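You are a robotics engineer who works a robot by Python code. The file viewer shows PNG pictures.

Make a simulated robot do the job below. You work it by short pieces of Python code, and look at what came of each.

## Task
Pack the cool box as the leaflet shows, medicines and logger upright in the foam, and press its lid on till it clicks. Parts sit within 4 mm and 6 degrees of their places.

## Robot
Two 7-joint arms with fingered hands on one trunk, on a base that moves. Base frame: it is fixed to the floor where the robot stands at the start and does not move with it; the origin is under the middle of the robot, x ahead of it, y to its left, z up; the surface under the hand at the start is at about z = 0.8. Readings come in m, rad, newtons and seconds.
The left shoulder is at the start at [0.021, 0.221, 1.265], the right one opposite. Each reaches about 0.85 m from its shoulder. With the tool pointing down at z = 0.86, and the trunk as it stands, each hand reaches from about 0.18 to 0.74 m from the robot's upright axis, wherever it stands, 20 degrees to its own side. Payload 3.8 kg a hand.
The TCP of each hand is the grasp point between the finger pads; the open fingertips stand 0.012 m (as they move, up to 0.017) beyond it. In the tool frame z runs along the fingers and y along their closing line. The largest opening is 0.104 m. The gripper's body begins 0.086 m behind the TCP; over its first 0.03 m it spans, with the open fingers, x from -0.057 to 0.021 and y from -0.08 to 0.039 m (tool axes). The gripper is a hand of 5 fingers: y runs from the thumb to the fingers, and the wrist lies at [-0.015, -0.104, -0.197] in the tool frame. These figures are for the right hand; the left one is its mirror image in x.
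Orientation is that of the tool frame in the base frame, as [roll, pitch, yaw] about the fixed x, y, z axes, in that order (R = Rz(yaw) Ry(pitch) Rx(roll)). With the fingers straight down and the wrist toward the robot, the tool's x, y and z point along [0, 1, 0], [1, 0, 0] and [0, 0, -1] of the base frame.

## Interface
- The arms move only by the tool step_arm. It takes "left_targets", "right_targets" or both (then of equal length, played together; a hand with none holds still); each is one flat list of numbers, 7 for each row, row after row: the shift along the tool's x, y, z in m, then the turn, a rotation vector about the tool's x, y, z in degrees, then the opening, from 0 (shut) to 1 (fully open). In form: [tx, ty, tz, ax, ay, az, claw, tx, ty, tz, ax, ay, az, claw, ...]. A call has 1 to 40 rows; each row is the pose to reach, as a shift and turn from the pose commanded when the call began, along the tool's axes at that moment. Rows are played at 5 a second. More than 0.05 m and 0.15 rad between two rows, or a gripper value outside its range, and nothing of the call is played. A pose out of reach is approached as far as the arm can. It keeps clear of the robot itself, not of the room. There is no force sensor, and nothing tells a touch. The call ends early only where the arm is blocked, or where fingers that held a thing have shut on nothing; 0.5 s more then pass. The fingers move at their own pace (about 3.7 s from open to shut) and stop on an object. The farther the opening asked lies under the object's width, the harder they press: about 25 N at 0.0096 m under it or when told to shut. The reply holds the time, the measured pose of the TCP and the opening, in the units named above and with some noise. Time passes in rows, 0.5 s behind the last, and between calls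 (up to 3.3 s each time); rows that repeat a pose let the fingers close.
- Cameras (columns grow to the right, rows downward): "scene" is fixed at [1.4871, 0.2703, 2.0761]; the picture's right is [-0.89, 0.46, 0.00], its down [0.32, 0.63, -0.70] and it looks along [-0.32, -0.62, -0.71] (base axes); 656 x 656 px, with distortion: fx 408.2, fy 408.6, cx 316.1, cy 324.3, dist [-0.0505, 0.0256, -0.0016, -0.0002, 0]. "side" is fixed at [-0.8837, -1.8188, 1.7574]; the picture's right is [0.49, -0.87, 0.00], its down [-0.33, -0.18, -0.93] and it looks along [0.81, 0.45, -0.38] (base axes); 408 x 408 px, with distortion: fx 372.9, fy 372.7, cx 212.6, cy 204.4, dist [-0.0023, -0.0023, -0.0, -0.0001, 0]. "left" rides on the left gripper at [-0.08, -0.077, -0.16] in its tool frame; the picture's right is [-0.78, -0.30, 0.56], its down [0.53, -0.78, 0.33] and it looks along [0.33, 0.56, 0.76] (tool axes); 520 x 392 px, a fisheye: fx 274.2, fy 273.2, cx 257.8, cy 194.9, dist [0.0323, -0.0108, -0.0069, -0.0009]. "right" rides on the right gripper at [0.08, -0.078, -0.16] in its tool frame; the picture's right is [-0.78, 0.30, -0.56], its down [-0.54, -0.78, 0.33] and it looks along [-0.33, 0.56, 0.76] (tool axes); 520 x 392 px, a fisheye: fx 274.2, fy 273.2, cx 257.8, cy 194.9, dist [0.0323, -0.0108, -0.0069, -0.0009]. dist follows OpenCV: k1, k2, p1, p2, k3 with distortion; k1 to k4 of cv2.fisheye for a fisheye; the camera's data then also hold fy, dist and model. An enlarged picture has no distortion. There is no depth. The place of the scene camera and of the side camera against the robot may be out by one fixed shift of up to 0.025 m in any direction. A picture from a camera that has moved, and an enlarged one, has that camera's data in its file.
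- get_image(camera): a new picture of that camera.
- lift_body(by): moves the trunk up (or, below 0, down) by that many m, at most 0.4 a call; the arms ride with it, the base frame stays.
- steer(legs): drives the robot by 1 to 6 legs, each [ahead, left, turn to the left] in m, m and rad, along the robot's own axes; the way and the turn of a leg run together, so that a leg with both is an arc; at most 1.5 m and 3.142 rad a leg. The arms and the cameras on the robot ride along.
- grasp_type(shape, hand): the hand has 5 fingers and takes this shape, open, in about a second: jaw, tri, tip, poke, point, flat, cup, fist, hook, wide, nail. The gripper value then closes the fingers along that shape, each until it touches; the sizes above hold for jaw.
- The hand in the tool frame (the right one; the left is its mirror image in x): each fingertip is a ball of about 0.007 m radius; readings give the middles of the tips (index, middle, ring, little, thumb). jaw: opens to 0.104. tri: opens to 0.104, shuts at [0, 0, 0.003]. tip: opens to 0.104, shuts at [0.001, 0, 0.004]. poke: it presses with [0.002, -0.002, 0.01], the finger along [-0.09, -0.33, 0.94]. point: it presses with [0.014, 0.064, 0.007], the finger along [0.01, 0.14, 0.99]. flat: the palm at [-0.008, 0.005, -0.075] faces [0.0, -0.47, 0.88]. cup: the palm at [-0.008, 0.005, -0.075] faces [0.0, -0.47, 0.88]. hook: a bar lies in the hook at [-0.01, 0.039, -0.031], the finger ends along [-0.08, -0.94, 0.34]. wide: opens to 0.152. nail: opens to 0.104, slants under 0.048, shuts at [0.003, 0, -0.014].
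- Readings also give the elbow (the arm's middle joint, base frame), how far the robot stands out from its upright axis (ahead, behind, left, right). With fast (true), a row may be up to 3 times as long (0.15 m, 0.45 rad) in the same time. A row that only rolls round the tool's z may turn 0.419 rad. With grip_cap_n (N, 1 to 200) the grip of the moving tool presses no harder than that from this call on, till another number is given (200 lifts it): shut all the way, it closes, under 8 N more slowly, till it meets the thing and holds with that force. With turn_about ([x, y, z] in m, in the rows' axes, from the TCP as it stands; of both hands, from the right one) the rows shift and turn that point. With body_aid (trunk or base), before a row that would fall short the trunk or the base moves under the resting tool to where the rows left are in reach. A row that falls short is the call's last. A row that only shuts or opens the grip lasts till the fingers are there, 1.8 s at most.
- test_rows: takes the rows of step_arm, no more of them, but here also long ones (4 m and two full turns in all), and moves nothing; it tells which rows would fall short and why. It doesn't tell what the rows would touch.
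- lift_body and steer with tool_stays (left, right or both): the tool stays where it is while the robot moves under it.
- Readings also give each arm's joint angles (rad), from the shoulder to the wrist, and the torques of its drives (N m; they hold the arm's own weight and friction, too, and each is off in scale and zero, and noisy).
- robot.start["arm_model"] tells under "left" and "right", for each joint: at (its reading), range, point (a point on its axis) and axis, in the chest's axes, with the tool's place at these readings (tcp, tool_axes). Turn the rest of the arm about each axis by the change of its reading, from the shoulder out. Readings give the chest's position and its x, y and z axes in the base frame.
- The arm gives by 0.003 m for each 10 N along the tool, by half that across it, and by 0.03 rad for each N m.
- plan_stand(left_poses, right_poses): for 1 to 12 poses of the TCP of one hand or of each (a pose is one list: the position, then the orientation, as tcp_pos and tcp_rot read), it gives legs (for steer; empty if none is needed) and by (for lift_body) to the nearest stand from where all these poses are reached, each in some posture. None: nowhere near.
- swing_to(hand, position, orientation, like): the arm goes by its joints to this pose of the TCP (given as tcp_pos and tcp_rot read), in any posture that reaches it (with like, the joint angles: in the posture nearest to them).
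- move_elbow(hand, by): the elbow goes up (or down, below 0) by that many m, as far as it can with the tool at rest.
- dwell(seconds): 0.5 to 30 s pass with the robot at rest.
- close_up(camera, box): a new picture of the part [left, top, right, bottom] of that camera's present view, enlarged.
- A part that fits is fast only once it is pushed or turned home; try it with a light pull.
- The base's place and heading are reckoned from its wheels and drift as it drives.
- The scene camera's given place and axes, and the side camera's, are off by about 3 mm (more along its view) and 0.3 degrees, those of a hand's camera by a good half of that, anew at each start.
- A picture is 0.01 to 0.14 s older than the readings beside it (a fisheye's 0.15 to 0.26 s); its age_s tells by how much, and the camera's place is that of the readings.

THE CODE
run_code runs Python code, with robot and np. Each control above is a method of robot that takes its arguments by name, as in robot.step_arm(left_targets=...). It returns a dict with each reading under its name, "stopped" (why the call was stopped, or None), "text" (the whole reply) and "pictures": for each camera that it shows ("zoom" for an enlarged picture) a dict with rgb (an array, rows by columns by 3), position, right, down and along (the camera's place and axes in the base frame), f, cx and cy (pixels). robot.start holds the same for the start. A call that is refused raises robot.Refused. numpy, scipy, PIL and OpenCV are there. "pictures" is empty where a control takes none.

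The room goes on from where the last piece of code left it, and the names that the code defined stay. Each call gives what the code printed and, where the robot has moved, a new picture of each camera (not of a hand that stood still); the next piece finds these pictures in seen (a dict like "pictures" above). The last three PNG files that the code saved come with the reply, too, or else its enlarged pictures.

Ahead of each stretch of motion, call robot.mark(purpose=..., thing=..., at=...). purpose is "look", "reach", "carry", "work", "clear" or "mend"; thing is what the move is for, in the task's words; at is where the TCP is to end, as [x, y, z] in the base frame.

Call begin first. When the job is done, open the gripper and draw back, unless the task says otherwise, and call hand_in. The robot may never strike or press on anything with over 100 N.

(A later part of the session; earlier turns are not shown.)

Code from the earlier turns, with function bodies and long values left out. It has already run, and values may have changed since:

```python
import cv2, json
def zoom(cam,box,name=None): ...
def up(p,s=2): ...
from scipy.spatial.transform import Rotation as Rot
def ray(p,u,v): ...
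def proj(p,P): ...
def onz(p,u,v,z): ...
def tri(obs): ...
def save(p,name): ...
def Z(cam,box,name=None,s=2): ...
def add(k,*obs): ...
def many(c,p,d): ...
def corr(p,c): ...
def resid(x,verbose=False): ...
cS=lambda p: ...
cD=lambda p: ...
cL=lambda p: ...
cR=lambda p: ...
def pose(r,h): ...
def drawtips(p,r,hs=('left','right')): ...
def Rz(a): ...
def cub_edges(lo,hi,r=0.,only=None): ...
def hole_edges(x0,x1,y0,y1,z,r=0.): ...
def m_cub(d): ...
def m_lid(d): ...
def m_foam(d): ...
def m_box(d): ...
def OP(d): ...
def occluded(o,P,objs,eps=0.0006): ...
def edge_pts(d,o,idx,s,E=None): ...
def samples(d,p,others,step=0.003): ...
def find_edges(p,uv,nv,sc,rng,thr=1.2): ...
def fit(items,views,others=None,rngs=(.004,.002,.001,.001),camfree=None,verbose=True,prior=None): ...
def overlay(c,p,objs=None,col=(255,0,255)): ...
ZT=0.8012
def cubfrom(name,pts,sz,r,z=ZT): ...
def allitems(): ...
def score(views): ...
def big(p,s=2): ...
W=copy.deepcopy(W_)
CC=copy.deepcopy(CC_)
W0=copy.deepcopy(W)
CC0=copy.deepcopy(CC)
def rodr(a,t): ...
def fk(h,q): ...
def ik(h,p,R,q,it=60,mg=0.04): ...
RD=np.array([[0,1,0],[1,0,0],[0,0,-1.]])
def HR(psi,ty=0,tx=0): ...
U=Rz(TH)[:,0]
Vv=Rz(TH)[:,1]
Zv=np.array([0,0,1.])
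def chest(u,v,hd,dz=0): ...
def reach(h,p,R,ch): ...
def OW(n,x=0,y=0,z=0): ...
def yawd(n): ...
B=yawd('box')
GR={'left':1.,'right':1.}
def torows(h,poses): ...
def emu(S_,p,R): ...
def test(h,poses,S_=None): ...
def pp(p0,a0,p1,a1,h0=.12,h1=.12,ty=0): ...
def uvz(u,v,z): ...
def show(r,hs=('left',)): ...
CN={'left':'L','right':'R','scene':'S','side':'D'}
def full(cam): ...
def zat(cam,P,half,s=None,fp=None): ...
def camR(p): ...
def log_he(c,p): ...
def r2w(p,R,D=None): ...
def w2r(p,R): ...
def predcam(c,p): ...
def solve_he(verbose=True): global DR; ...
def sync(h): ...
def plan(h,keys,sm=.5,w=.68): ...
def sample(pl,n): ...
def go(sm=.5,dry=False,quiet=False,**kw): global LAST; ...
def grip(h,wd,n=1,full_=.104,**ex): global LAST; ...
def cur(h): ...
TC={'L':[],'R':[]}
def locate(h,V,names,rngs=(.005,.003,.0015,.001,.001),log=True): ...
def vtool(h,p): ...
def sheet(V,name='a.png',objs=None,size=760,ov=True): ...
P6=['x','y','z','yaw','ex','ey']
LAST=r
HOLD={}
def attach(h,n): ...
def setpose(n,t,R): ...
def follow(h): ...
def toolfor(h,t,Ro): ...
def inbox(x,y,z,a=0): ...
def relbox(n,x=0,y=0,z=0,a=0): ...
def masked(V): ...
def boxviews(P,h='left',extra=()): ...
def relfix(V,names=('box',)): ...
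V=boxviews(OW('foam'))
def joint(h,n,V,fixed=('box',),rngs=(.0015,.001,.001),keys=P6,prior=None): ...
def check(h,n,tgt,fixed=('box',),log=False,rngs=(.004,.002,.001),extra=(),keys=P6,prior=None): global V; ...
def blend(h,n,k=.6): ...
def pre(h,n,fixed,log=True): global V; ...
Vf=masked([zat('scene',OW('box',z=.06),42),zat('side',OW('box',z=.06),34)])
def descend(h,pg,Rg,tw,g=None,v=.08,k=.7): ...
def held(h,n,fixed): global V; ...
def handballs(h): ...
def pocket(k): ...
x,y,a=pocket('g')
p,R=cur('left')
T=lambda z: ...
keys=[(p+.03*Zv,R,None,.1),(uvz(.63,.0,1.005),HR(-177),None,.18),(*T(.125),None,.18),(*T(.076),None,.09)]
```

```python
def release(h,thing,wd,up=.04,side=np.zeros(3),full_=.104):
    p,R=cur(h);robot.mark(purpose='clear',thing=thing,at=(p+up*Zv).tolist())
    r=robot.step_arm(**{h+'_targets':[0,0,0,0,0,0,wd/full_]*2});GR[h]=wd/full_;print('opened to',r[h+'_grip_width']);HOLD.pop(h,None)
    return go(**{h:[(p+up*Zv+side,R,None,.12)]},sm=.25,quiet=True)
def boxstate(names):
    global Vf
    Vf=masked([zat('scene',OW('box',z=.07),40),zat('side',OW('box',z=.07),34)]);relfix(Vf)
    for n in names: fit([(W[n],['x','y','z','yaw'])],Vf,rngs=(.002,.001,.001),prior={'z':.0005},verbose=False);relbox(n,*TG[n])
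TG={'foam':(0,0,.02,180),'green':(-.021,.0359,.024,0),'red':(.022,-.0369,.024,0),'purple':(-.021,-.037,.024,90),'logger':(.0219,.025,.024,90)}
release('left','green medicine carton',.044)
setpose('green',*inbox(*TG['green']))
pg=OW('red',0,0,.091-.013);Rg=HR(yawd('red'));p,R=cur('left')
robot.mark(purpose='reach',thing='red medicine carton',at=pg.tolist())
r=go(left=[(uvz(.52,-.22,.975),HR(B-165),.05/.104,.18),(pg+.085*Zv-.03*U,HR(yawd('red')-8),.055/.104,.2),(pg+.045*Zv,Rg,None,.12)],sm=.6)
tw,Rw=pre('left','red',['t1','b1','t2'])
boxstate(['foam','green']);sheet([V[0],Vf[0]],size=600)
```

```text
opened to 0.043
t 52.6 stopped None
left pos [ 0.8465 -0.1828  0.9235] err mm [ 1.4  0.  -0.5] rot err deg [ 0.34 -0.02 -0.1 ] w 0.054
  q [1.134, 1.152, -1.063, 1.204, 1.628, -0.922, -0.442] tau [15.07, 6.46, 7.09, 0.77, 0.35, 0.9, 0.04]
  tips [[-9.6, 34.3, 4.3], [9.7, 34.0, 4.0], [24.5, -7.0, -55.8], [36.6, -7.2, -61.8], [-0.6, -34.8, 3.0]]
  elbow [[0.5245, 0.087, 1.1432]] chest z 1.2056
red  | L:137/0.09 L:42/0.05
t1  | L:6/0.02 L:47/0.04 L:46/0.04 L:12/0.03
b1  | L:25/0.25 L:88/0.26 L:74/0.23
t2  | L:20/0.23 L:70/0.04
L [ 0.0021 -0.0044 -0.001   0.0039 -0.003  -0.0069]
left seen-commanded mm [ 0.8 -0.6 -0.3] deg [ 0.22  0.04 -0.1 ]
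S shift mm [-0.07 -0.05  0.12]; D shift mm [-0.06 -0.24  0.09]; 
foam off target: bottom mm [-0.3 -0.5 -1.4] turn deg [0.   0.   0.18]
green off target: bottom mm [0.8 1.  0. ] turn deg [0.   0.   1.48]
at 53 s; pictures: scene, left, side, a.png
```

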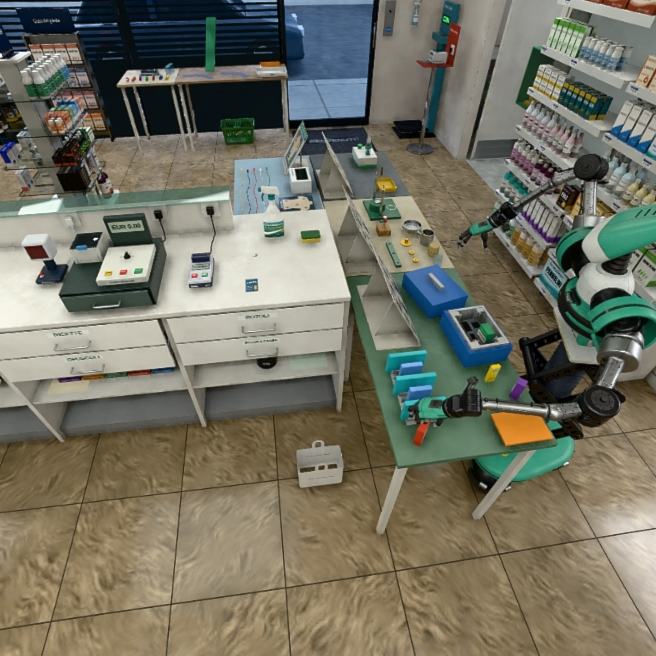

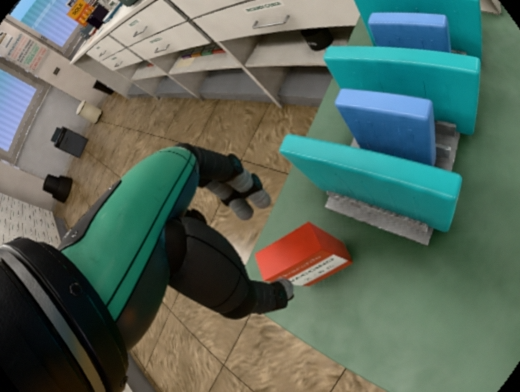

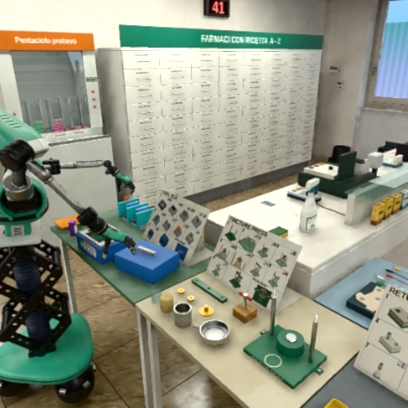

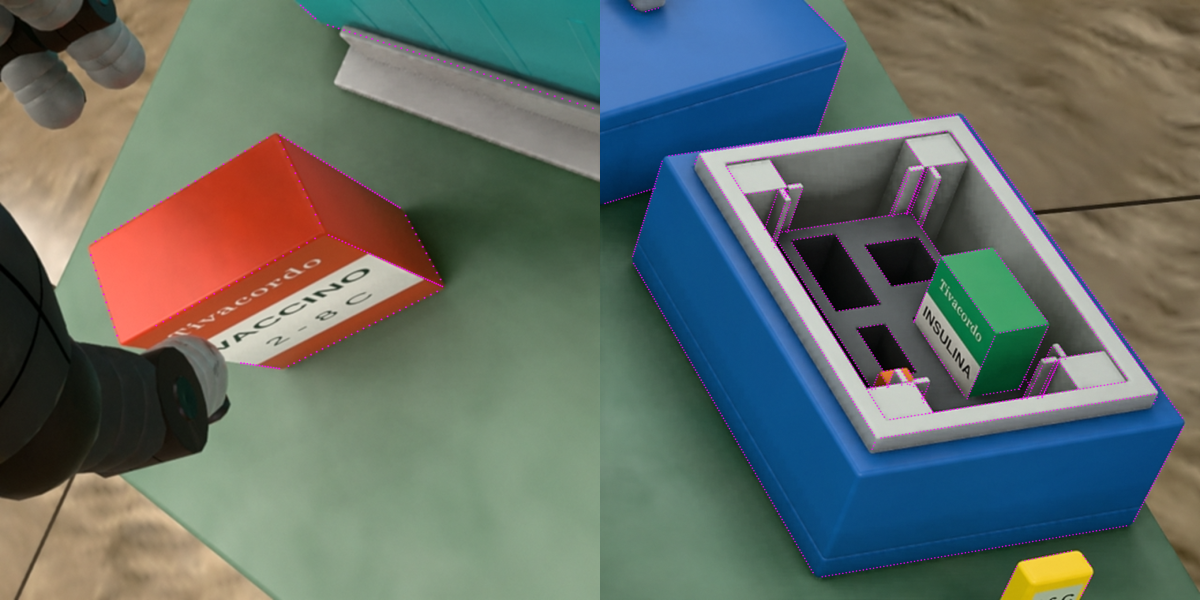

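```python
FREE={'foam':['x','y','z','yaw']}
def joint(h,n,V,fixed=('box',),rngs=(.0015,.001,.001),keys=P6,prior=None):
    cf={c:(.002,.005) for c in 'LR' if any(v[0]==c for v in V)}
    fit([(W[n],keys)]+[(W[f],FREE.get(f,[])) for f in fixed],V,rngs=rngs,camfree=cf,prior=prior)
descend('left',pg,Rg,tw,.042/.104)
r=grip('left',.017,2,grip_cap_n=7)
held('left','red',['t1','b1','t2'])
assert np.linalg.norm(OW('red')-OP(W0['red'])[0])<.003 and .021<r['left_grip_width']<.027
x,y,a=pocket('r');p,R=cur('left');T=lambda z:toolfor('left',*inbox(x,y,z,a))
robot.mark(purpose='carry',thing='red medicine carton',at=T(.024)[0].tolist())
keys=[(p+.04*Zv,R,None,.1),(p+.14*Zv-.04*U+.005*Vv,R,None,.17),(uvz(.6,-.25,1.02),HR(-24),None,.2),(*T(.135),None,.17),(*T(.076),None,.09)]
r=go(left=keys,sm=.5)
check('left','red',(x,y,.076,a),fixed=('box','foam'),log=True);x,y,a=pocket('r');relbox('red',x,y,.076,a);sheet([V[0],V[4]],size=600)
```

```text
t 55.3 stopped None
left pos [ 0.8449 -0.1825  0.8783] err mm [ 0.5 -0.1 -0.8] rot err deg [ 0.34 -0.03 -0.11] w 0.0245
  q [1.056, 1.114, -1.063, 1.154, 1.644, -0.841, -0.494] tau [15.74, 8.64, 6.51, 1.04, 0.2, 0.74, 0.07]
  tips [[-8.9, 19.6, 4.1], [7.2, 19.6, 3.3], [24.7, -7.3, -60.9], [36.1, -7.3, -66.8], [0.3, -18.4, 2.5]]
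t1  | L:23/0.13 L:67/0.12 L:29/0.03 L:12/0.06
b1  | L:14/0.76 L:73/0.09 L:54/0.07
t2  | L:2/0.66 L:49/0.05
L [ 0.0004 -0.0056  0.0014  0.0181 -0.006  -0.0042]
left seen-commanded mm [0.6 1.8 3.3] deg [ 1.1  -0.25 -0.05]
red x=848.6(0.2) y=-187.8(0.1) z=800.7(0.2) yaw=-56.0(0.2) ex=-0.0(0.1) ey=-0.7(0.2) | L:95/0.16 L:11/0.03 D:40/0.17 S:94/0.27
t1  | L:23/0.10 L:67/0.08 L:29/0.03 L:12/0.02 D:104/0.27 S:95/0.11
b1  | L:14/0.79 L:72/0.10 L:54/0.08 D:38/0.32 S:35/0.04
t2  | L:3/0.78 L:50/0.07 D:105/0.29 S:12/0.33
L [-0.0001 -0.0056  0.0013  0.0178 -0.0075 -0.0022]
in hand [ 0.3  4.2 82. ] [-0.3 -1.1  1.2]
t 61.0 stopped None
left pos [ 0.3787 -0.4947  0.9562] err mm [0.3 0.4 0.2] rot err deg [ 0.07 -0.2   0.23] w 0.0223
  q [1.656, 0.131, -1.712, 1.89, 0.974, -1.77, 2.105] tau [16.03, 1.89, 6.59, -0.26, -0.64, -0.27, 0.11]
  tips [[-7.7, 18.5, 3.8], [9.3, 17.9, 3.7], [24.6, -4.3, -66.0], [36.4, -5.7, -70.6], [0.3, -18.4, 2.5]]
  elbow [[0.5006, -0.2088, 1.1983]] chest z 1.2055
S shift mm [ 0.34 -0.01 -0.07]; D shift mm [-0.16 -0.21  0.06]; 
red x=378.4(0.1) y=-497.8(0.1) z=877.4(0.1) yaw=-15.4(0.1) ex=-0.5(0.1) ey=0.3(0.1) | L:109/0.05 L:54/0.06 L:10/0.13 L:60/0.05 S:108/0.11 D:16/0.16
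box  | L:281/0.19 L:277/0.20 L:375/0.18 L:285/0.14 S:934/0.15 D:348/0.16
foam x=369.6(0.1) y=-454.2(0.1) z=821.3(0.1) yaw=164.5(0.1) | L:84/0.07 L:39/0.08 L:104/0.09 L:199/0.06 S:187/0.15 D:22/0.04
L [-0.0026 -0.001  -0.0022  0.0035 -0.0029 -0.0058]
left seen-commanded mm [ 1.   1.3 -0.7] deg [ 0.02 -0.33  0.06] in hand [-0.3  0.3 77.9] [-0.1  0.1  1.2]
red off target: bottom mm [-0.7 -1.3  0.2] turn deg [-0.53  0.15  0.01]
red off target: bottom mm [-1.8 -2.7  0.2] turn deg [-0.53  0.15  0.1 ]
at 61 s; pictures: scene, left, side, a.png
```

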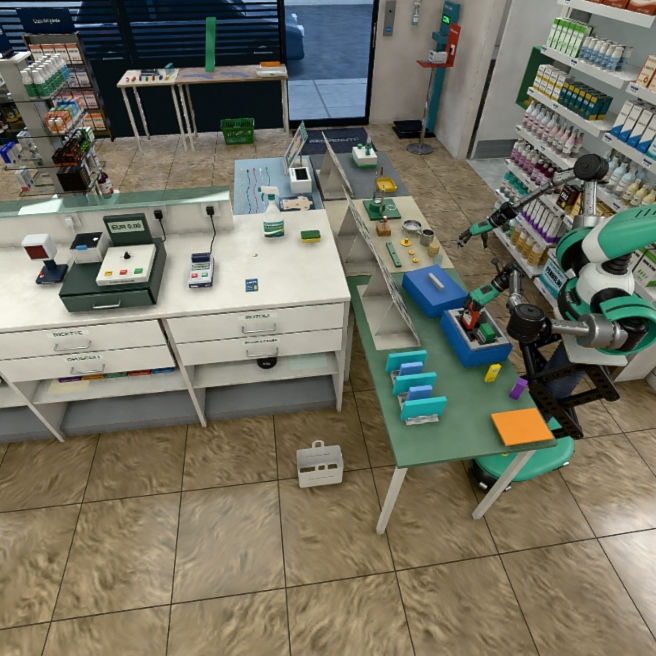

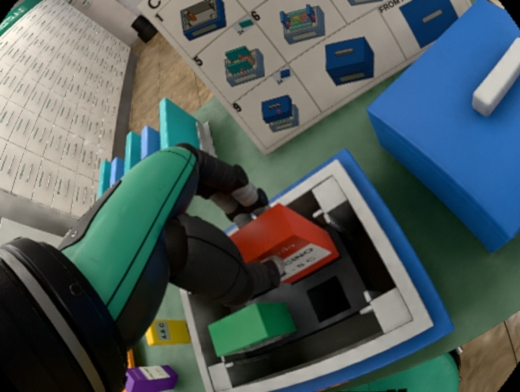

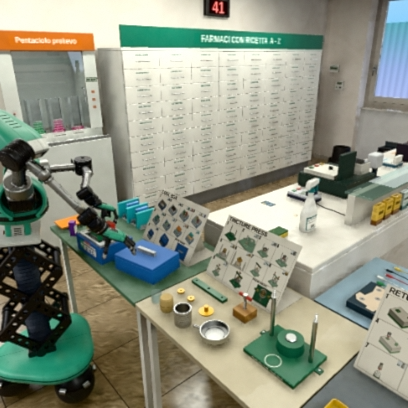

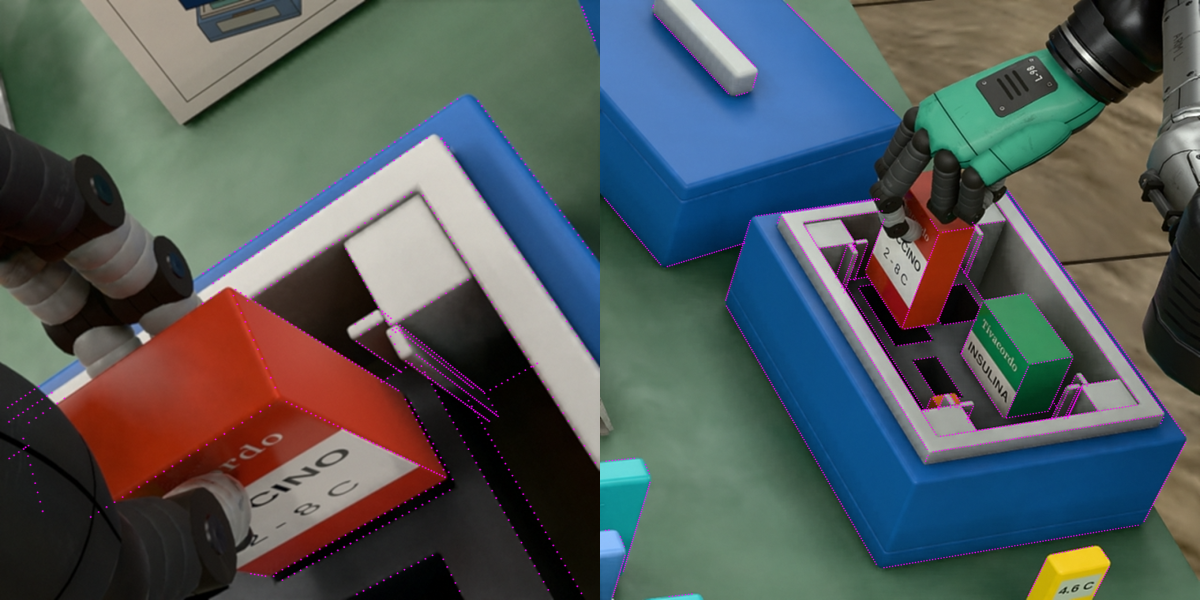

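```python
def offs(n,x,y,z,a):
    t,R=OP(W[n]);tb,Rb=inbox(x,y,z,a);Rbb=OP(W['box'])[1];d=W[n]
    C=np.array([[i*d['sx']/2,j*d['sy']/2,0] for i in(-1,1) for j in(-1,1)])
    return np.abs((((C@R.T+t)-(C@Rb.T+tb))@Rbb)[:,:2]).max(0)*1000
def insert(h,n,k,a0=0,tol=.6):
    global x,y,a
    attach(h,n);x,y,a=pocket(k);a+=a0;T=lambda z:toolfor(h,*inbox(x,y,z,a))
    go(**{h:[(*T(.067),None,.03)]},sm=.25,quiet=True)
    check(h,n,(x,y,.067,a),fixed=('box','foam'));x,y,a=pocket(k);a+=a0;e=offs(n,x,y,.067,a);print('corner error',e)
    if e.max()>1.3: return False
    blend(h,n,.8)
    go(**{h:([(*T(.066),None,.005)] if e.max()>tol else [])+[(*T(.058),None,.025),(*T(.030),None,.06),(*T(.024),None,.03)]},sm=.25)
    check(h,n,(x,y,.024,a),fixed=('box','foam'),keys=['x','y','z','yaw']);return True
print(insert('left','red','r'));sheet([V[0],V[4]],size=500)
```

```text
S shift mm [ 0.34 -0.   -0.07]; D shift mm [-0.08 -0.26  0.04]; 
red x=380.3(0.1) y=-496.9(0.1) z=868.3(0.1) yaw=-15.5(0.1) ex=-0.2(0.1) ey=0.3(0.1) | L:109/0.06 L:56/0.06 L:10/0.07 L:59/0.08 S:105/0.10 D:11/0.07
box  | L:276/0.19 L:275/0.21 L:363/0.20 L:260/0.19 S:919/0.15 D:341/0.15
foam x=369.6(0.1) y=-454.2(0.1) z=821.3(0.1) yaw=164.5(0.1) | L:82/0.09 L:41/0.10 L:98/0.09 L:197/0.06 S:179/0.17 D:21/0.04
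L [-0.0025 -0.0007 -0.0015 -0.0003 -0.0033 -0.0063]
left seen-commanded mm [0.2 0.2 0.4] deg [-0.08 -0.19  0.11] in hand [-0.1  0.6 78.9] [-0.2  0.2  1.1]
red off target: bottom mm [-0.3 -1.3  0.1] turn deg [-0.26  0.23 -0.04]
corner error [0.3281 1.3245]
False
at 62 s; pictures: scene, left, side, a.png
```

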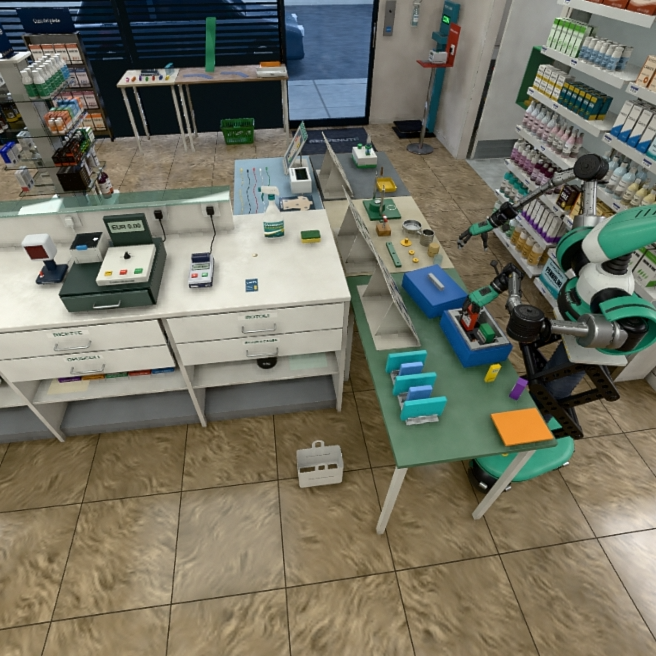

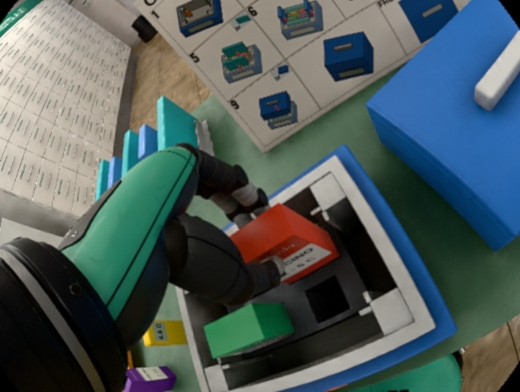

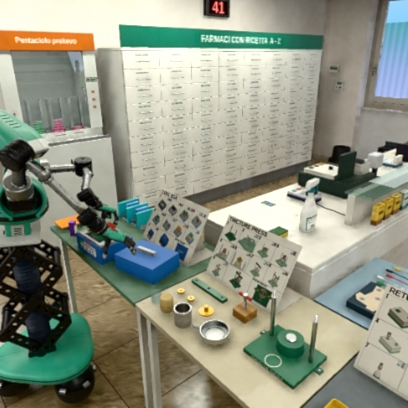

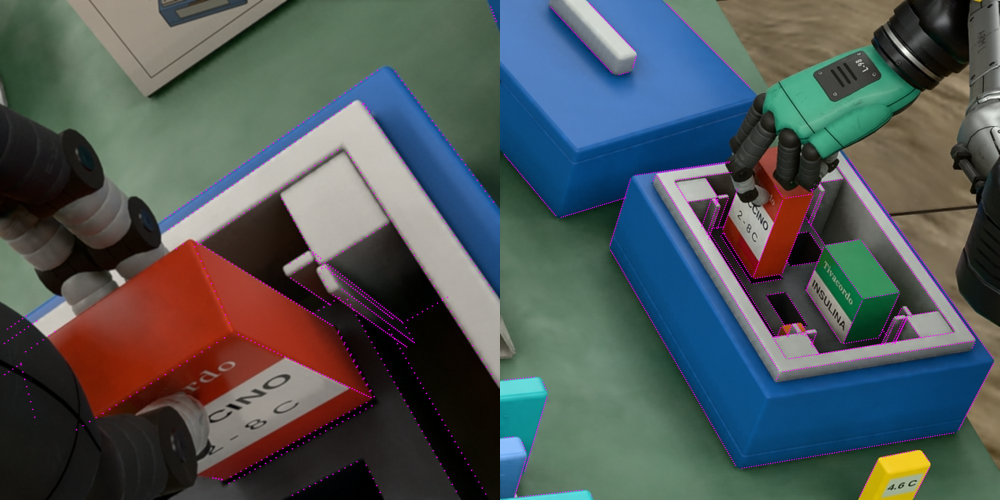

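```python
attach('left','red');T=lambda z:toolfor('left',*inbox(x,y,z,a))
r=go(left=[(*T(.066),None,.005),(*T(.058),None,.025),(*T(.056),None,.025)],sm=.25)
check('left','red',(x,y,.056,a),fixed=('box','foam'))
e=offs('red',x,y,.056,a);dz=W['red']['z']-ZT-.056;print(e,dz)
if abs(dz)<.0025 and np.hypot(W['red']['ex'],W['red']['ey'])<.035:
    r=go(left=[(*T(.030),None,.06),(*T(.024),None,.03)],sm=.25)
    check('left','red',(x,y,.024,a),fixed=('box','foam'),keys=['x','y','z','yaw'])
sheet([V[0],V[4]],size=500)
```

```text
t 63.2 stopped None
left pos [ 0.3803 -0.492   0.9362] err mm [-0.4  0.7  0.4] rot err deg [-0.11  0.18  0.23] w 0.0223
  q [1.625, 0.129, -1.747, 1.881, 0.939, -1.752, 2.114] tau [15.18, 2.1, 6.72, -0.13, -0.67, -0.27, 0.14]
  tips [[-7.7, 18.5, 3.8], [9.3, 17.9, 3.7], [24.6, -4.3, -66.0], [36.4, -5.7, -70.6], [0.3, -18.4, 2.5]]
  elbow [[0.5067, -0.2076, 1.1891]] chest z 1.2055
S shift mm [ 0.36 -0.03 -0.06]; D shift mm [-0.14 -0.22  0.06]; 
red x=380.3(0.5) y=-494.9(0.3) z=857.4(0.3) yaw=-15.6(0.2) ex=-0.3(0.2) ey=0.1(0.3) | L:81/0.03 L:39/0.04 L:5/0.20 L:34/0.05 S:78/0.10
box  | L:262/0.15 L:267/0.18 L:330/0.16 L:244/0.18 S:902/0.14 D:339/0.14
foam x=369.6(0.1) y=-454.3(0.1) z=821.3(0.1) yaw=164.5(0.1) | L:88/0.06 L:47/0.12 L:90/0.06 L:194/0.05 S:175/0.17 D:22/0.06
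L [-0.0021 -0.0009 -0.0016  0.0028 -0.0031 -0.0088]
left seen-commanded mm [-0.1  1.5  0.2] deg [-0.2   0.05  0.1 ] in hand [-0.5  0.7 78.4] [-0.3 -0.   1. ]
red off target: bottom mm [-0.8  0.6  0.2] turn deg [-0.31  0.01 -0.14]
[0.8938 0.6214] 0.00022484820194106775
t 64.5 stopped None
left pos [ 0.3807 -0.4923  0.9028] err mm [-0.   0.4 -1. ] rot err deg [-0.13  0.12  0.23] w 0.0237
  q [1.593, 0.113, -1.81, 1.852, 0.897, -1.703, 2.143] tau [15.46, 1.32, 6.58, 0.5, -0.68, -0.34, 0.21]
  tips [[-7.7, 18.5, 3.8], [9.0, 18.6, 4.2], [24.6, -4.3, -66.0], [36.4, -5.7, -70.6], [1.0, -18.2, 2.7]]
  elbow [[0.502, -0.2128, 1.1772]] chest z 1.2051
S shift mm [ 0.32 -0.09  0.02]; D shift mm [-0.23 -0.23 -0.08]; 
red x=380.9(0.2) y=-495.0(0.1) z=826.9(0.4) yaw=-16.0(0.2) | L:59/0.14 L:19/0.04 L:24/0.05 S:44/0.15
box  | L:274/0.18 L:247/0.19 L:272/0.14 L:169/0.18 S:815/0.15 D:341/0.15
foam x=369.5(0.1) y=-454.2(0.1) z=821.5(0.1) yaw=164.5(0.1) | L:79/0.06 L:48/0.08 L:59/0.07 L:190/0.06 S:173/0.19 D:23/0.14
L [-0.0013 -0.0011 -0.0013  0.003  -0.0031 -0.0074]
left seen-commanded mm [0.8 0.8 0.5] deg [-0.19  0.08  0.09] in hand [ 0.   0.4 77.3] [-0.  -0.   0.6]
red off target: bottom mm [-0.2  0.7  1.7] turn deg [ 0.    0.   -0.51]
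at 65 s; pictures: scene, left, side, a.png
```

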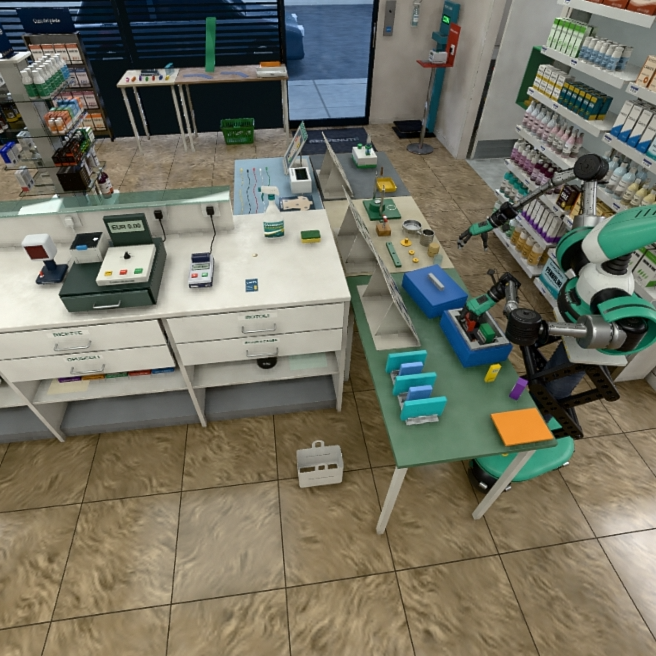

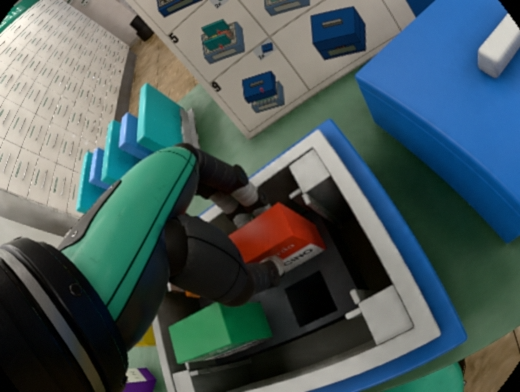

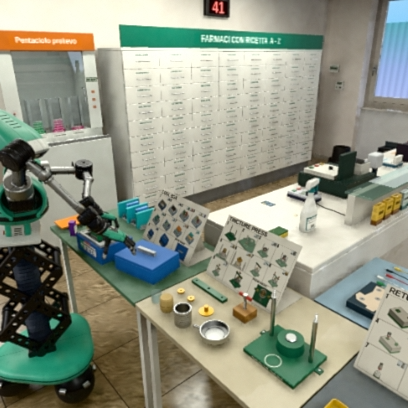

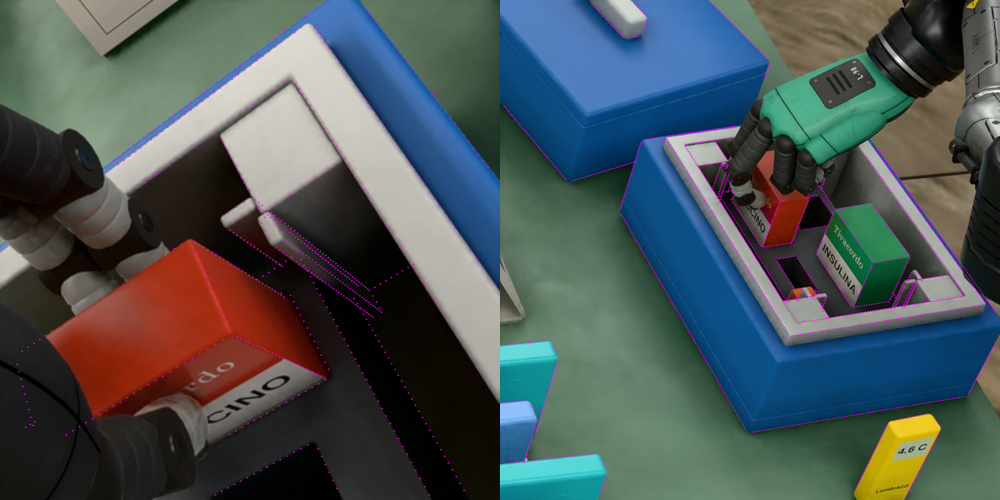

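```python
def intool(h,p,uv,xp):
    tw,Rw=vtool(h,p);o,d=ray(corr(p,CC[CN[h]]),*uv);o=Rw.T@(o-tw);d=Rw.T@d;return ((o+d*(xp-o[0])/d[0])*1000).round(1)
s=1040/500
print('thumb IP',intool('left',V[0][1],(190*s,437*s),-.009),'index DIP',intool('left',V[0][1],(148*s,232*s),-.017),'PIP',intool('left',V[0][1],(83*s,158*s),-.02))
release('left','red medicine carton',.037)
setpose('red',*inbox(x,y,.024,0))
pg=OW('logger',0,0,.0893-.007);Rg=HR(yawd('logger')-90);p,R=cur('left')
robot.mark(purpose='reach',thing='logger',at=pg.tolist())
keys=[(uvz(.545,-.29,.97),HR(B-25),None,.16),(pg+.075*Zv+.01*U-.02*Vv,HR(yawd('logger')-84),.042/.104,.16),(pg+.04*Zv,Rg,None,.1)]
r=go(left=keys,sm=.6)
tw,Rw=pre('left','logger',['box','purple'])
FREE={};boxstate(['green','red']);sheet([V[0],Vf[0]],size=600)
```

```text
thumb IP [ -9.  -26.2 -11. ] index DIP [-17.   23.6 -10.5] PIP [-20.   32.  -36.8]
opened to 0.0384
t 70.9 stopped None
left pos [ 0.446  -0.2631  0.924 ] err mm [0.4 0.5 0.7] rot err deg [-0.12  0.09 -0.16] w 0.0423
  q [1.742, 1.471, -1.981, 2.457, 1.452, -0.721, -0.215] tau [8.82, 0.28, 4.71, 0.98, 0.02, 0.8, 0.17]
  tips [[-8.8, 28.4, 3.2], [9.1, 27.9, 3.3], [25.2, -6.5, -56.4], [36.1, -8.6, -61.2], [0.1, -28.2, 3.0]]
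  elbow [[0.4818, 0.1576, 1.1978]] chest z 1.2066
logger  | L:65/0.06
box  | L:40/0.06 L:436/0.15
purple  | L:6/0.10 L:99/0.07
L [ 0.0028 -0.0017 -0.0009  0.0012 -0.0039 -0.0059]
left seen-commanded mm [ 1.8 -0.4  0.2] deg [-0.08 -0.06 -0.1 ]
S shift mm [-0.12 -0.1   0.05]; D shift mm [-0.05 -0.25  0.1 ]; 
green off target: bottom mm [0.6 1.2 0.1] turn deg [0.   0.   1.18]
red off target: bottom mm [0.2 1.  0. ] turn deg [ 0.    0.   -1.22]
at 71 s; pictures: scene, left, side, a.png
```

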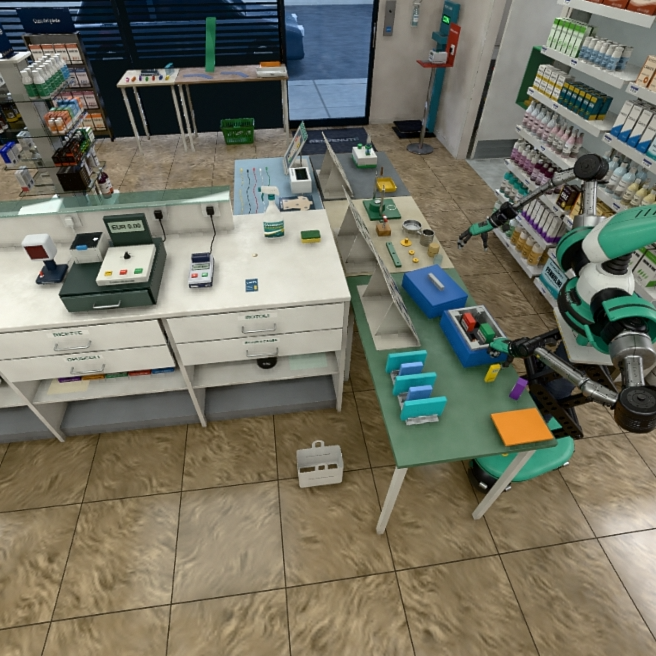

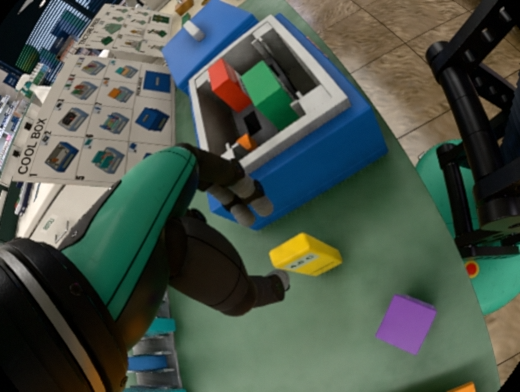

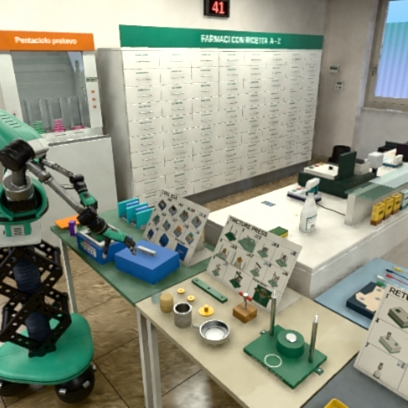

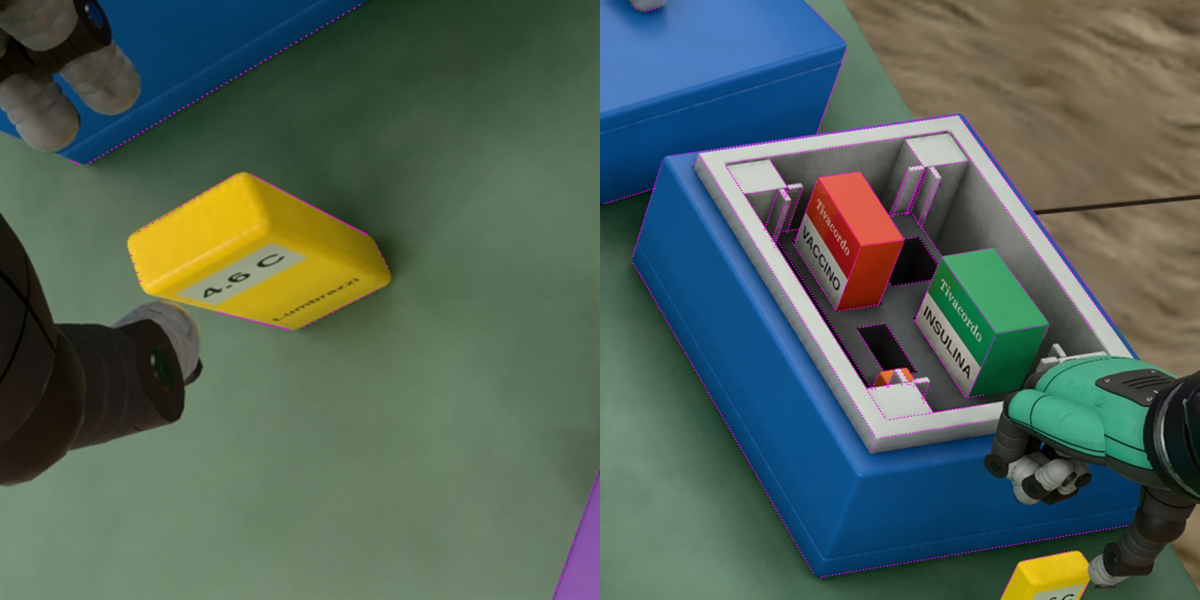

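```python
def held2(h,n):
    global V
    f=full(h);c=CN[h];predcam(c,f)
    V=masked([zat(h,OW(n,z=W[n]['sz']*.6),85,fp=f),zat('side',OW(n,z=.05),30),zat('scene',OW(n,z=.05),40)]);p0=OW(n)
    for k in 'SD': CC[k]=CC0[k].copy()
    fit([(W[n],['x','y','yaw'])],V[1:],rngs=(.004,.002,.001,.001));print('moved mm',((OW(n)-p0)*1000).round(1));attach(h,n)
    s=score1(V[2],n);print('edge share',s)
    return np.linalg.norm(OW(n)-p0)<.004 and s>.6
def score1(v,n):
    c,p=v;q=corr(p,CC[c]);idx,s,uv,nv,sc=samples(W[n],q,list(W.values()))
    if len(idx)<5: return 1.
    m,ok,b=find_edges(q,uv,nv,sc,.002);return float((ok&(np.abs(((m-uv)*nv).sum(1)/sc)<.0007)).mean())
pg=OW('logger',0,0,.0893-.007)
descend('left',pg,Rg,tw,.030/.104)
r=grip('left',.007,2,grip_cap_n=7)
ok=held2('left','logger');sheet([V[0],V[2]],'b.png',size=450)
assert ok and .011<r['left_grip_width']<.0175
x,y,a=pocket('y');a-=90;p,R=cur('left');T=lambda z:toolfor('left',*inbox(x,y,z,a));TG['logger']=(.0219,.025,.024,-90)
robot.mark(purpose='carry',thing='logger',at=T(.024)[0].tolist())
keys=[(p+.04*Zv,R,None,.1),(p+.135*Zv,HR(-125),None,.16),(*T(.14),None,.16),(*T(.076),None,.08)]
r=go(left=keys,sm=.5)
FREE={'foam':['x','y','z','yaw']}
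check('left','logger',(x,y,.076,a),fixed=('box','foam'),log=True);sheet([V[0],V[4]],size=600)
```

```text
t 73.9 stopped None
left pos [ 0.4452 -0.2624  0.8827] err mm [ 1.   1.1 -0.4] rot err deg [-0.11  0.1  -0.18] w 0.012
  q [1.644, 1.421, -2.032, 2.409, 1.321, -0.621, -0.182] tau [9.66, 1.22, 5.3, 2.3, 0.08, 0.81, 0.06]
  tips [[-8.0, 13.3, 3.9], [7.8, 11.8, 3.3], [25.3, -7.4, -61.1], [35.7, -8.5, -66.7], [-1.1, -14.8, 3.9]]
logger x=446.7(0.4) y=-265.8(0.2) yaw=-10.3(0.8) | S:50/0.19
moved mm [0.6 1.3 0. ]
edge share 1.0
t 78.5 stopped None
left pos [ 0.3982 -0.4305  0.9591] err mm [ 1.3  0.5 -0.2] rot err deg [-0.3  -0.04  0.01] w 0.0131
  q [1.686, 0.342, -1.744, 1.503, 2.253, -1.492, -1.742] tau [18.01, 2.03, 6.6, -0.01, 0.66, 0.07, 0.03]
  tips [[-8.7, 13.4, 3.1], [9.0, 11.8, 4.2], [24.5, -3.9, -65.0], [36.6, -5.0, -71.3], [1.1, -15.1, 3.1]]
  elbow [[0.5336, -0.153, 1.209]] chest z 1.2059
S shift mm [ 0.06 -0.04  0.25]; D shift mm [-0.14 -0.24  0.02]; 
logger x=399.2(0.3) y=-436.1(0.2) z=878.0(0.8) yaw=-106.7(0.7) ex=-0.3(0.3) ey=-1.1(0.5) | L:44/0.04 L:19/0.04 L:28/0.04 S:27/0.49
box  | L:453/0.14 L:406/0.14 L:334/0.09 L:253/0.07 S:882/0.09 D:347/0.16
foam x=369.2(0.1) y=-454.1(0.1) z=821.4(0.1) yaw=164.3(0.1) | L:145/0.13 L:86/0.09 L:57/0.10 L:116/0.10 S:133/0.17 D:21/0.09
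L [-0.0002 -0.0043 -0.0025 -0.0038  0.0031 -0.007 ]
left seen-commanded mm [ 0.2 -0.8 -0.5] deg [-0.39  0.01 -0.07] in hand [-0.2 -2.7 80.9] [ 1.   0.4 91.8]
logger off target: bottom mm [1.9 0.4 0.8] turn deg [-0.03 -1.11 -1.19]
at 79 s; pictures: scene, left, side, b.png, a.png
```

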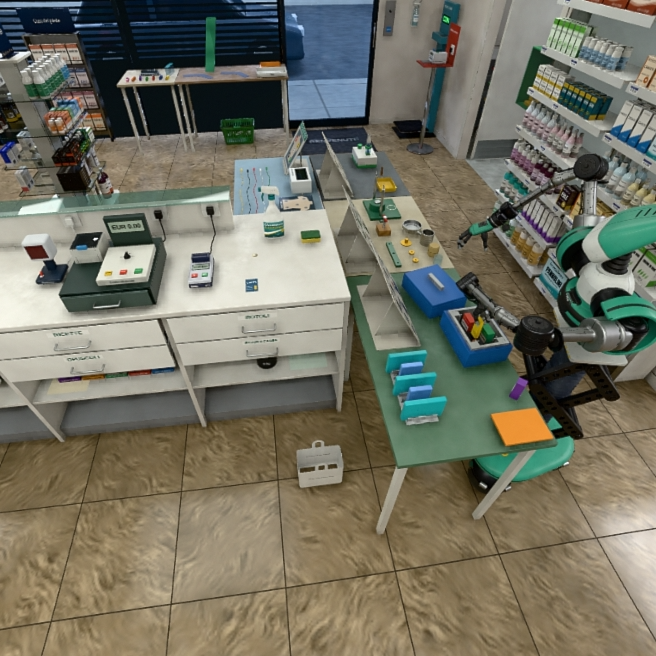

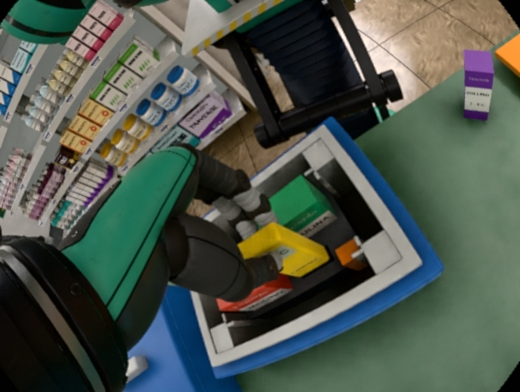

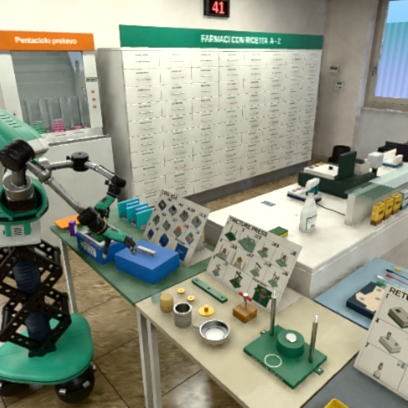

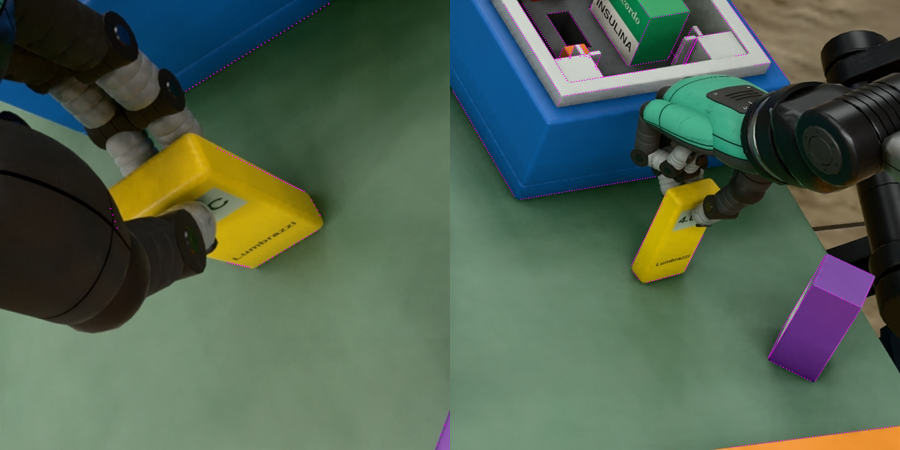

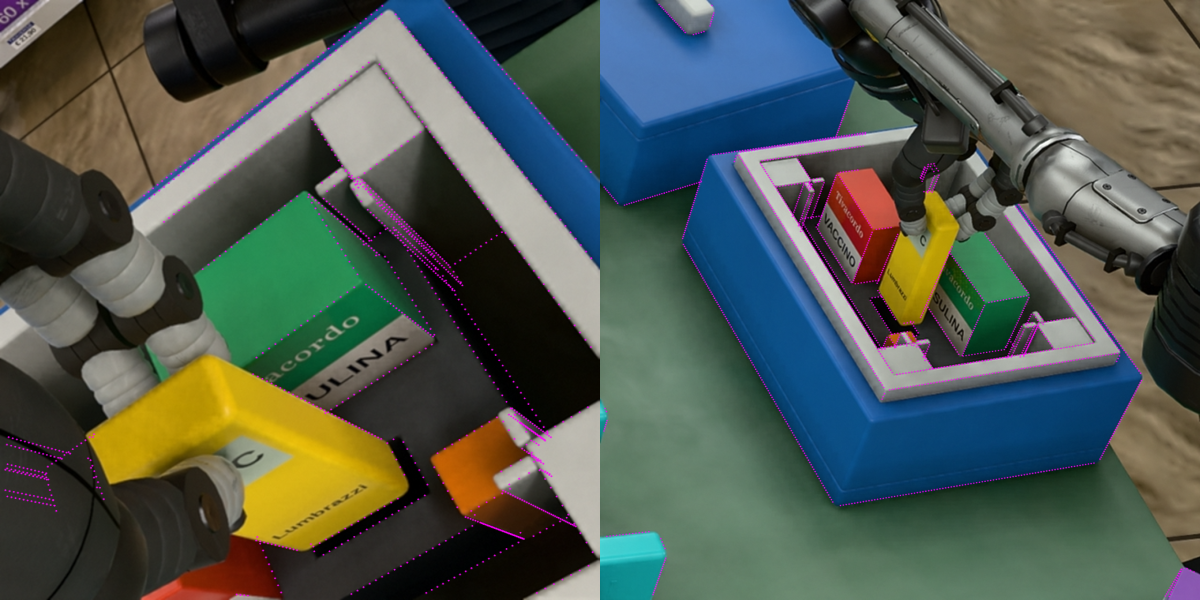

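```python
def masked(V,k=.72):
    Bs=handballs('left')+handballs('right')
    for c,p in V:
        o=corr(p,CC[c])['position'];p['balls']=[(b,r*(k if r<.0175 else 1)) for b,r in Bs if (b-o)@p['along']>r+.01]
    return V
def boxviews(P,h='left',extra=()):
    f=full(h);c=CN[h];predcam(c,f)
    bx=[[215,135,375,295],[300,90,460,250],[330,210,500,380],[190,240,340,390]]
    if h=='right': bx=[[519-b[2],b[1],519-b[0],b[3]] for b in bx]
    V=[(c,Z(h,b)) for b in bx]+[zat('scene',P,48),zat('side',P,36),zat('scene',P+.04*Zv,22)]+list(extra)
    return masked(V)
attach('left','logger')
check('left','logger',(x,y,.076,a),fixed=('box','foam'));sheet([V[0],V[6]],size=700,objs=[W['logger']])
```

```text
S shift mm [ 0.04 -0.05  0.13]; D shift mm [-0.14 -0.22  0.02]; 
logger x=397.7(0.3) y=-436.0(0.2) z=875.8(0.6) yaw=-111.0(0.5) ex=0.2(0.2) ey=-1.7(0.3) | L:46/0.11 L:19/0.07 L:26/0.14 S:48/0.38 S:54/0.33
box  | L:444/0.14 L:406/0.16 L:337/0.10 L:254/0.07 S:888/0.10 D:349/0.15 S:507/0.16
foam x=369.2(0.1) y=-454.1(0.1) z=821.4(0.1) yaw=164.3(0.1) | L:165/0.07 L:88/0.09 L:55/0.11 L:119/0.10 S:131/0.15 D:22/0.05 S:134/0.22
L [-0.0002 -0.0044 -0.0025 -0.0036  0.0031 -0.0069]
left seen-commanded mm [ 0.2 -0.9 -0.4] deg [-0.38  0.01 -0.06] in hand [ 0.3 -1.3 83.1] [ 1.4  1.1 87.5]
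logger off target: bottom mm [ 0.4  0.  -1.4] turn deg [ 0.71 -1.54 -5.47]
at 79 s; pictures: a.png
```

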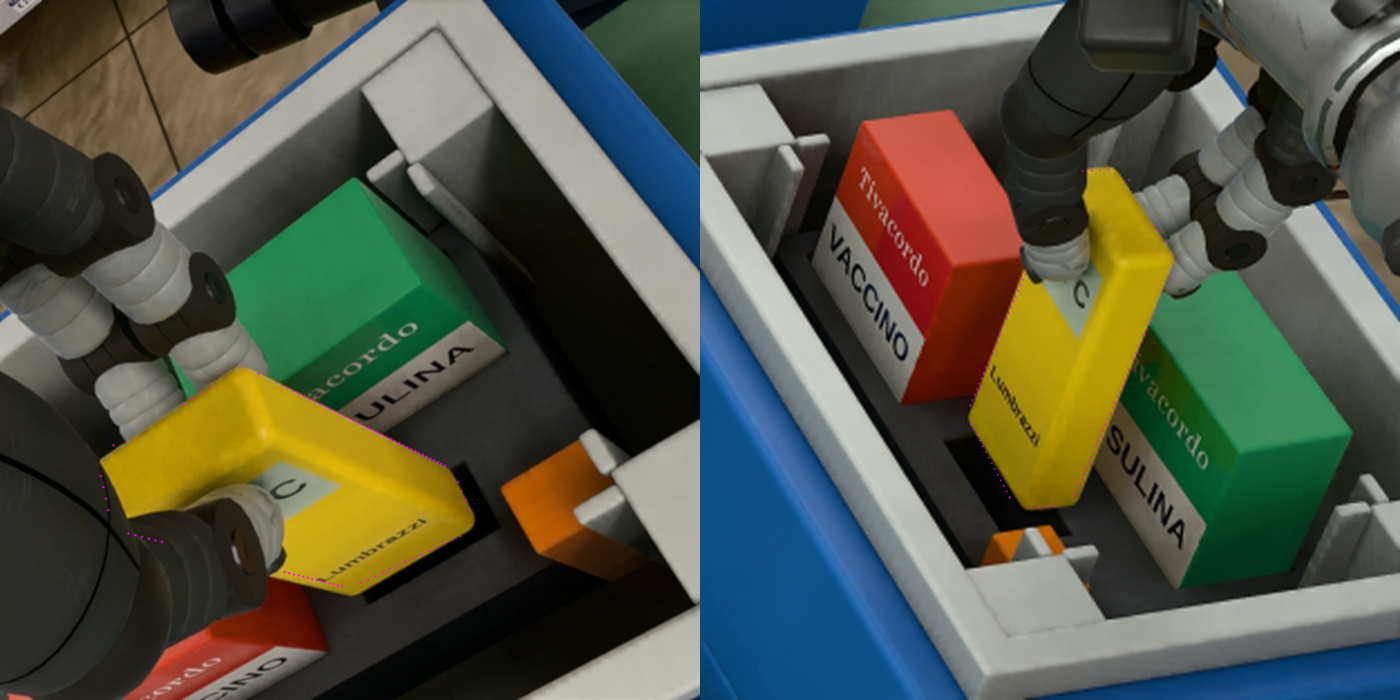

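```python
HUE={'logger':(50,12,.5),'purple':(280,22,.3),'red':(8,14,.5),'green':(145,15,.5),'div':(30,10,.5),'t1':(180,14,.35),'t2':(180,14,.35),'t3':(180,14,.35),'b1':(217,16,.25),'b2':(217,16,.25),'lid':(215,15,.4)}
def colorview(V,n):
    out=[];h0,dh,s0=HUE[n]
    for c,p in V:
        hsv=cv2.cvtColor(p['rgb'].astype(np.float32)/255,cv2.COLOR_RGB2HSV);m=(np.abs((hsv[...,0]-h0+180)%360-180)<dh)&(hsv[...,1]>s0)&(hsv[...,2]>.18)
        q={k:v for k,v in p.items() if k!='_g'};q['rgb']=np.repeat(cv2.GaussianBlur((m*255).astype(np.uint8),(0,0),1.5)[...,None],3,2);out.append((c,q))
    return out
def check(h,n,tgt,fixed=('box',),log=False,rngs=(.006,.004,.003,.002,.002),extra=(),keys=P6,prior=None,again=False):
    global V
    c=CN[h]
    if not again:
        follow(h);V=boxviews(OW(n),h,extra)
        fit([(W[f],[]) for f in fixed],[v for v in V if v[0]==c],rngs=(.005,.003,.0015,.001),camfree={c:(.002,.005)},verbose=False);relfix(V,fixed)
    fit([(W[n],keys)],colorview(V,n),rngs=rngs,verbose=False,prior=prior);joint(h,n,V,fixed,keys=keys,prior=prior)
    if log: log_he(c,V[0][1]);solve_he(False);t,R=pose(LAST,h);TC[c].append((R.T@(V[0][1]['position']-t),R.T@camR(V[0][1])))
    tw,Rw=vtool(h,V[0][1]);pc,Rc=cur(h);t,Ro=OP(W[n])
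    print(h,'seen-commanded mm',((tw-pc)*1000).round(1),'deg',Rot.from_matrix(Rw@Rc.T).as_rotvec(degrees=True).round(2),'in hand',(Rw.T@(t-tw)*1000).round(1),Rot.from_matrix(RD@Rw.T@Ro).as_euler('xyz',degrees=True).round(1))
    relbox(n,*tgt)
check('left','logger',(x,y,.076,a),fixed=('box','foam'),again=True);sheet([V[0],V[6]],size=700,objs=[W['logger']])
```

```text
logger x=397.8(0.3) y=-436.0(0.2) z=875.9(0.6) yaw=-111.0(0.5) ex=0.2(0.2) ey=-1.7(0.3) | L:47/0.11 L:19/0.07 L:25/0.14 S:48/0.37 S:55/0.32
box  | L:443/0.14 L:406/0.16 L:336/0.10 L:254/0.07 S:888/0.10 D:349/0.15 S:507/0.16
foam x=369.2(0.1) y=-454.1(0.1) z=821.4(0.1) yaw=164.3(0.1) | L:165/0.08 L:88/0.10 L:55/0.11 L:118/0.10 S:131/0.15 D:22/0.05 S:133/0.22
L [-0.0002 -0.0044 -0.0025 -0.0036  0.0031 -0.0069]
left seen-commanded mm [ 0.2 -0.9 -0.4] deg [-0.38  0.01 -0.06] in hand [ 0.2 -1.3 83. ] [ 1.4  1.1 87.6]
logger off target: bottom mm [ 0.5  0.  -1.3] turn deg [ 0.7  -1.51 -5.44]
at 79 s; pictures: a.png
```

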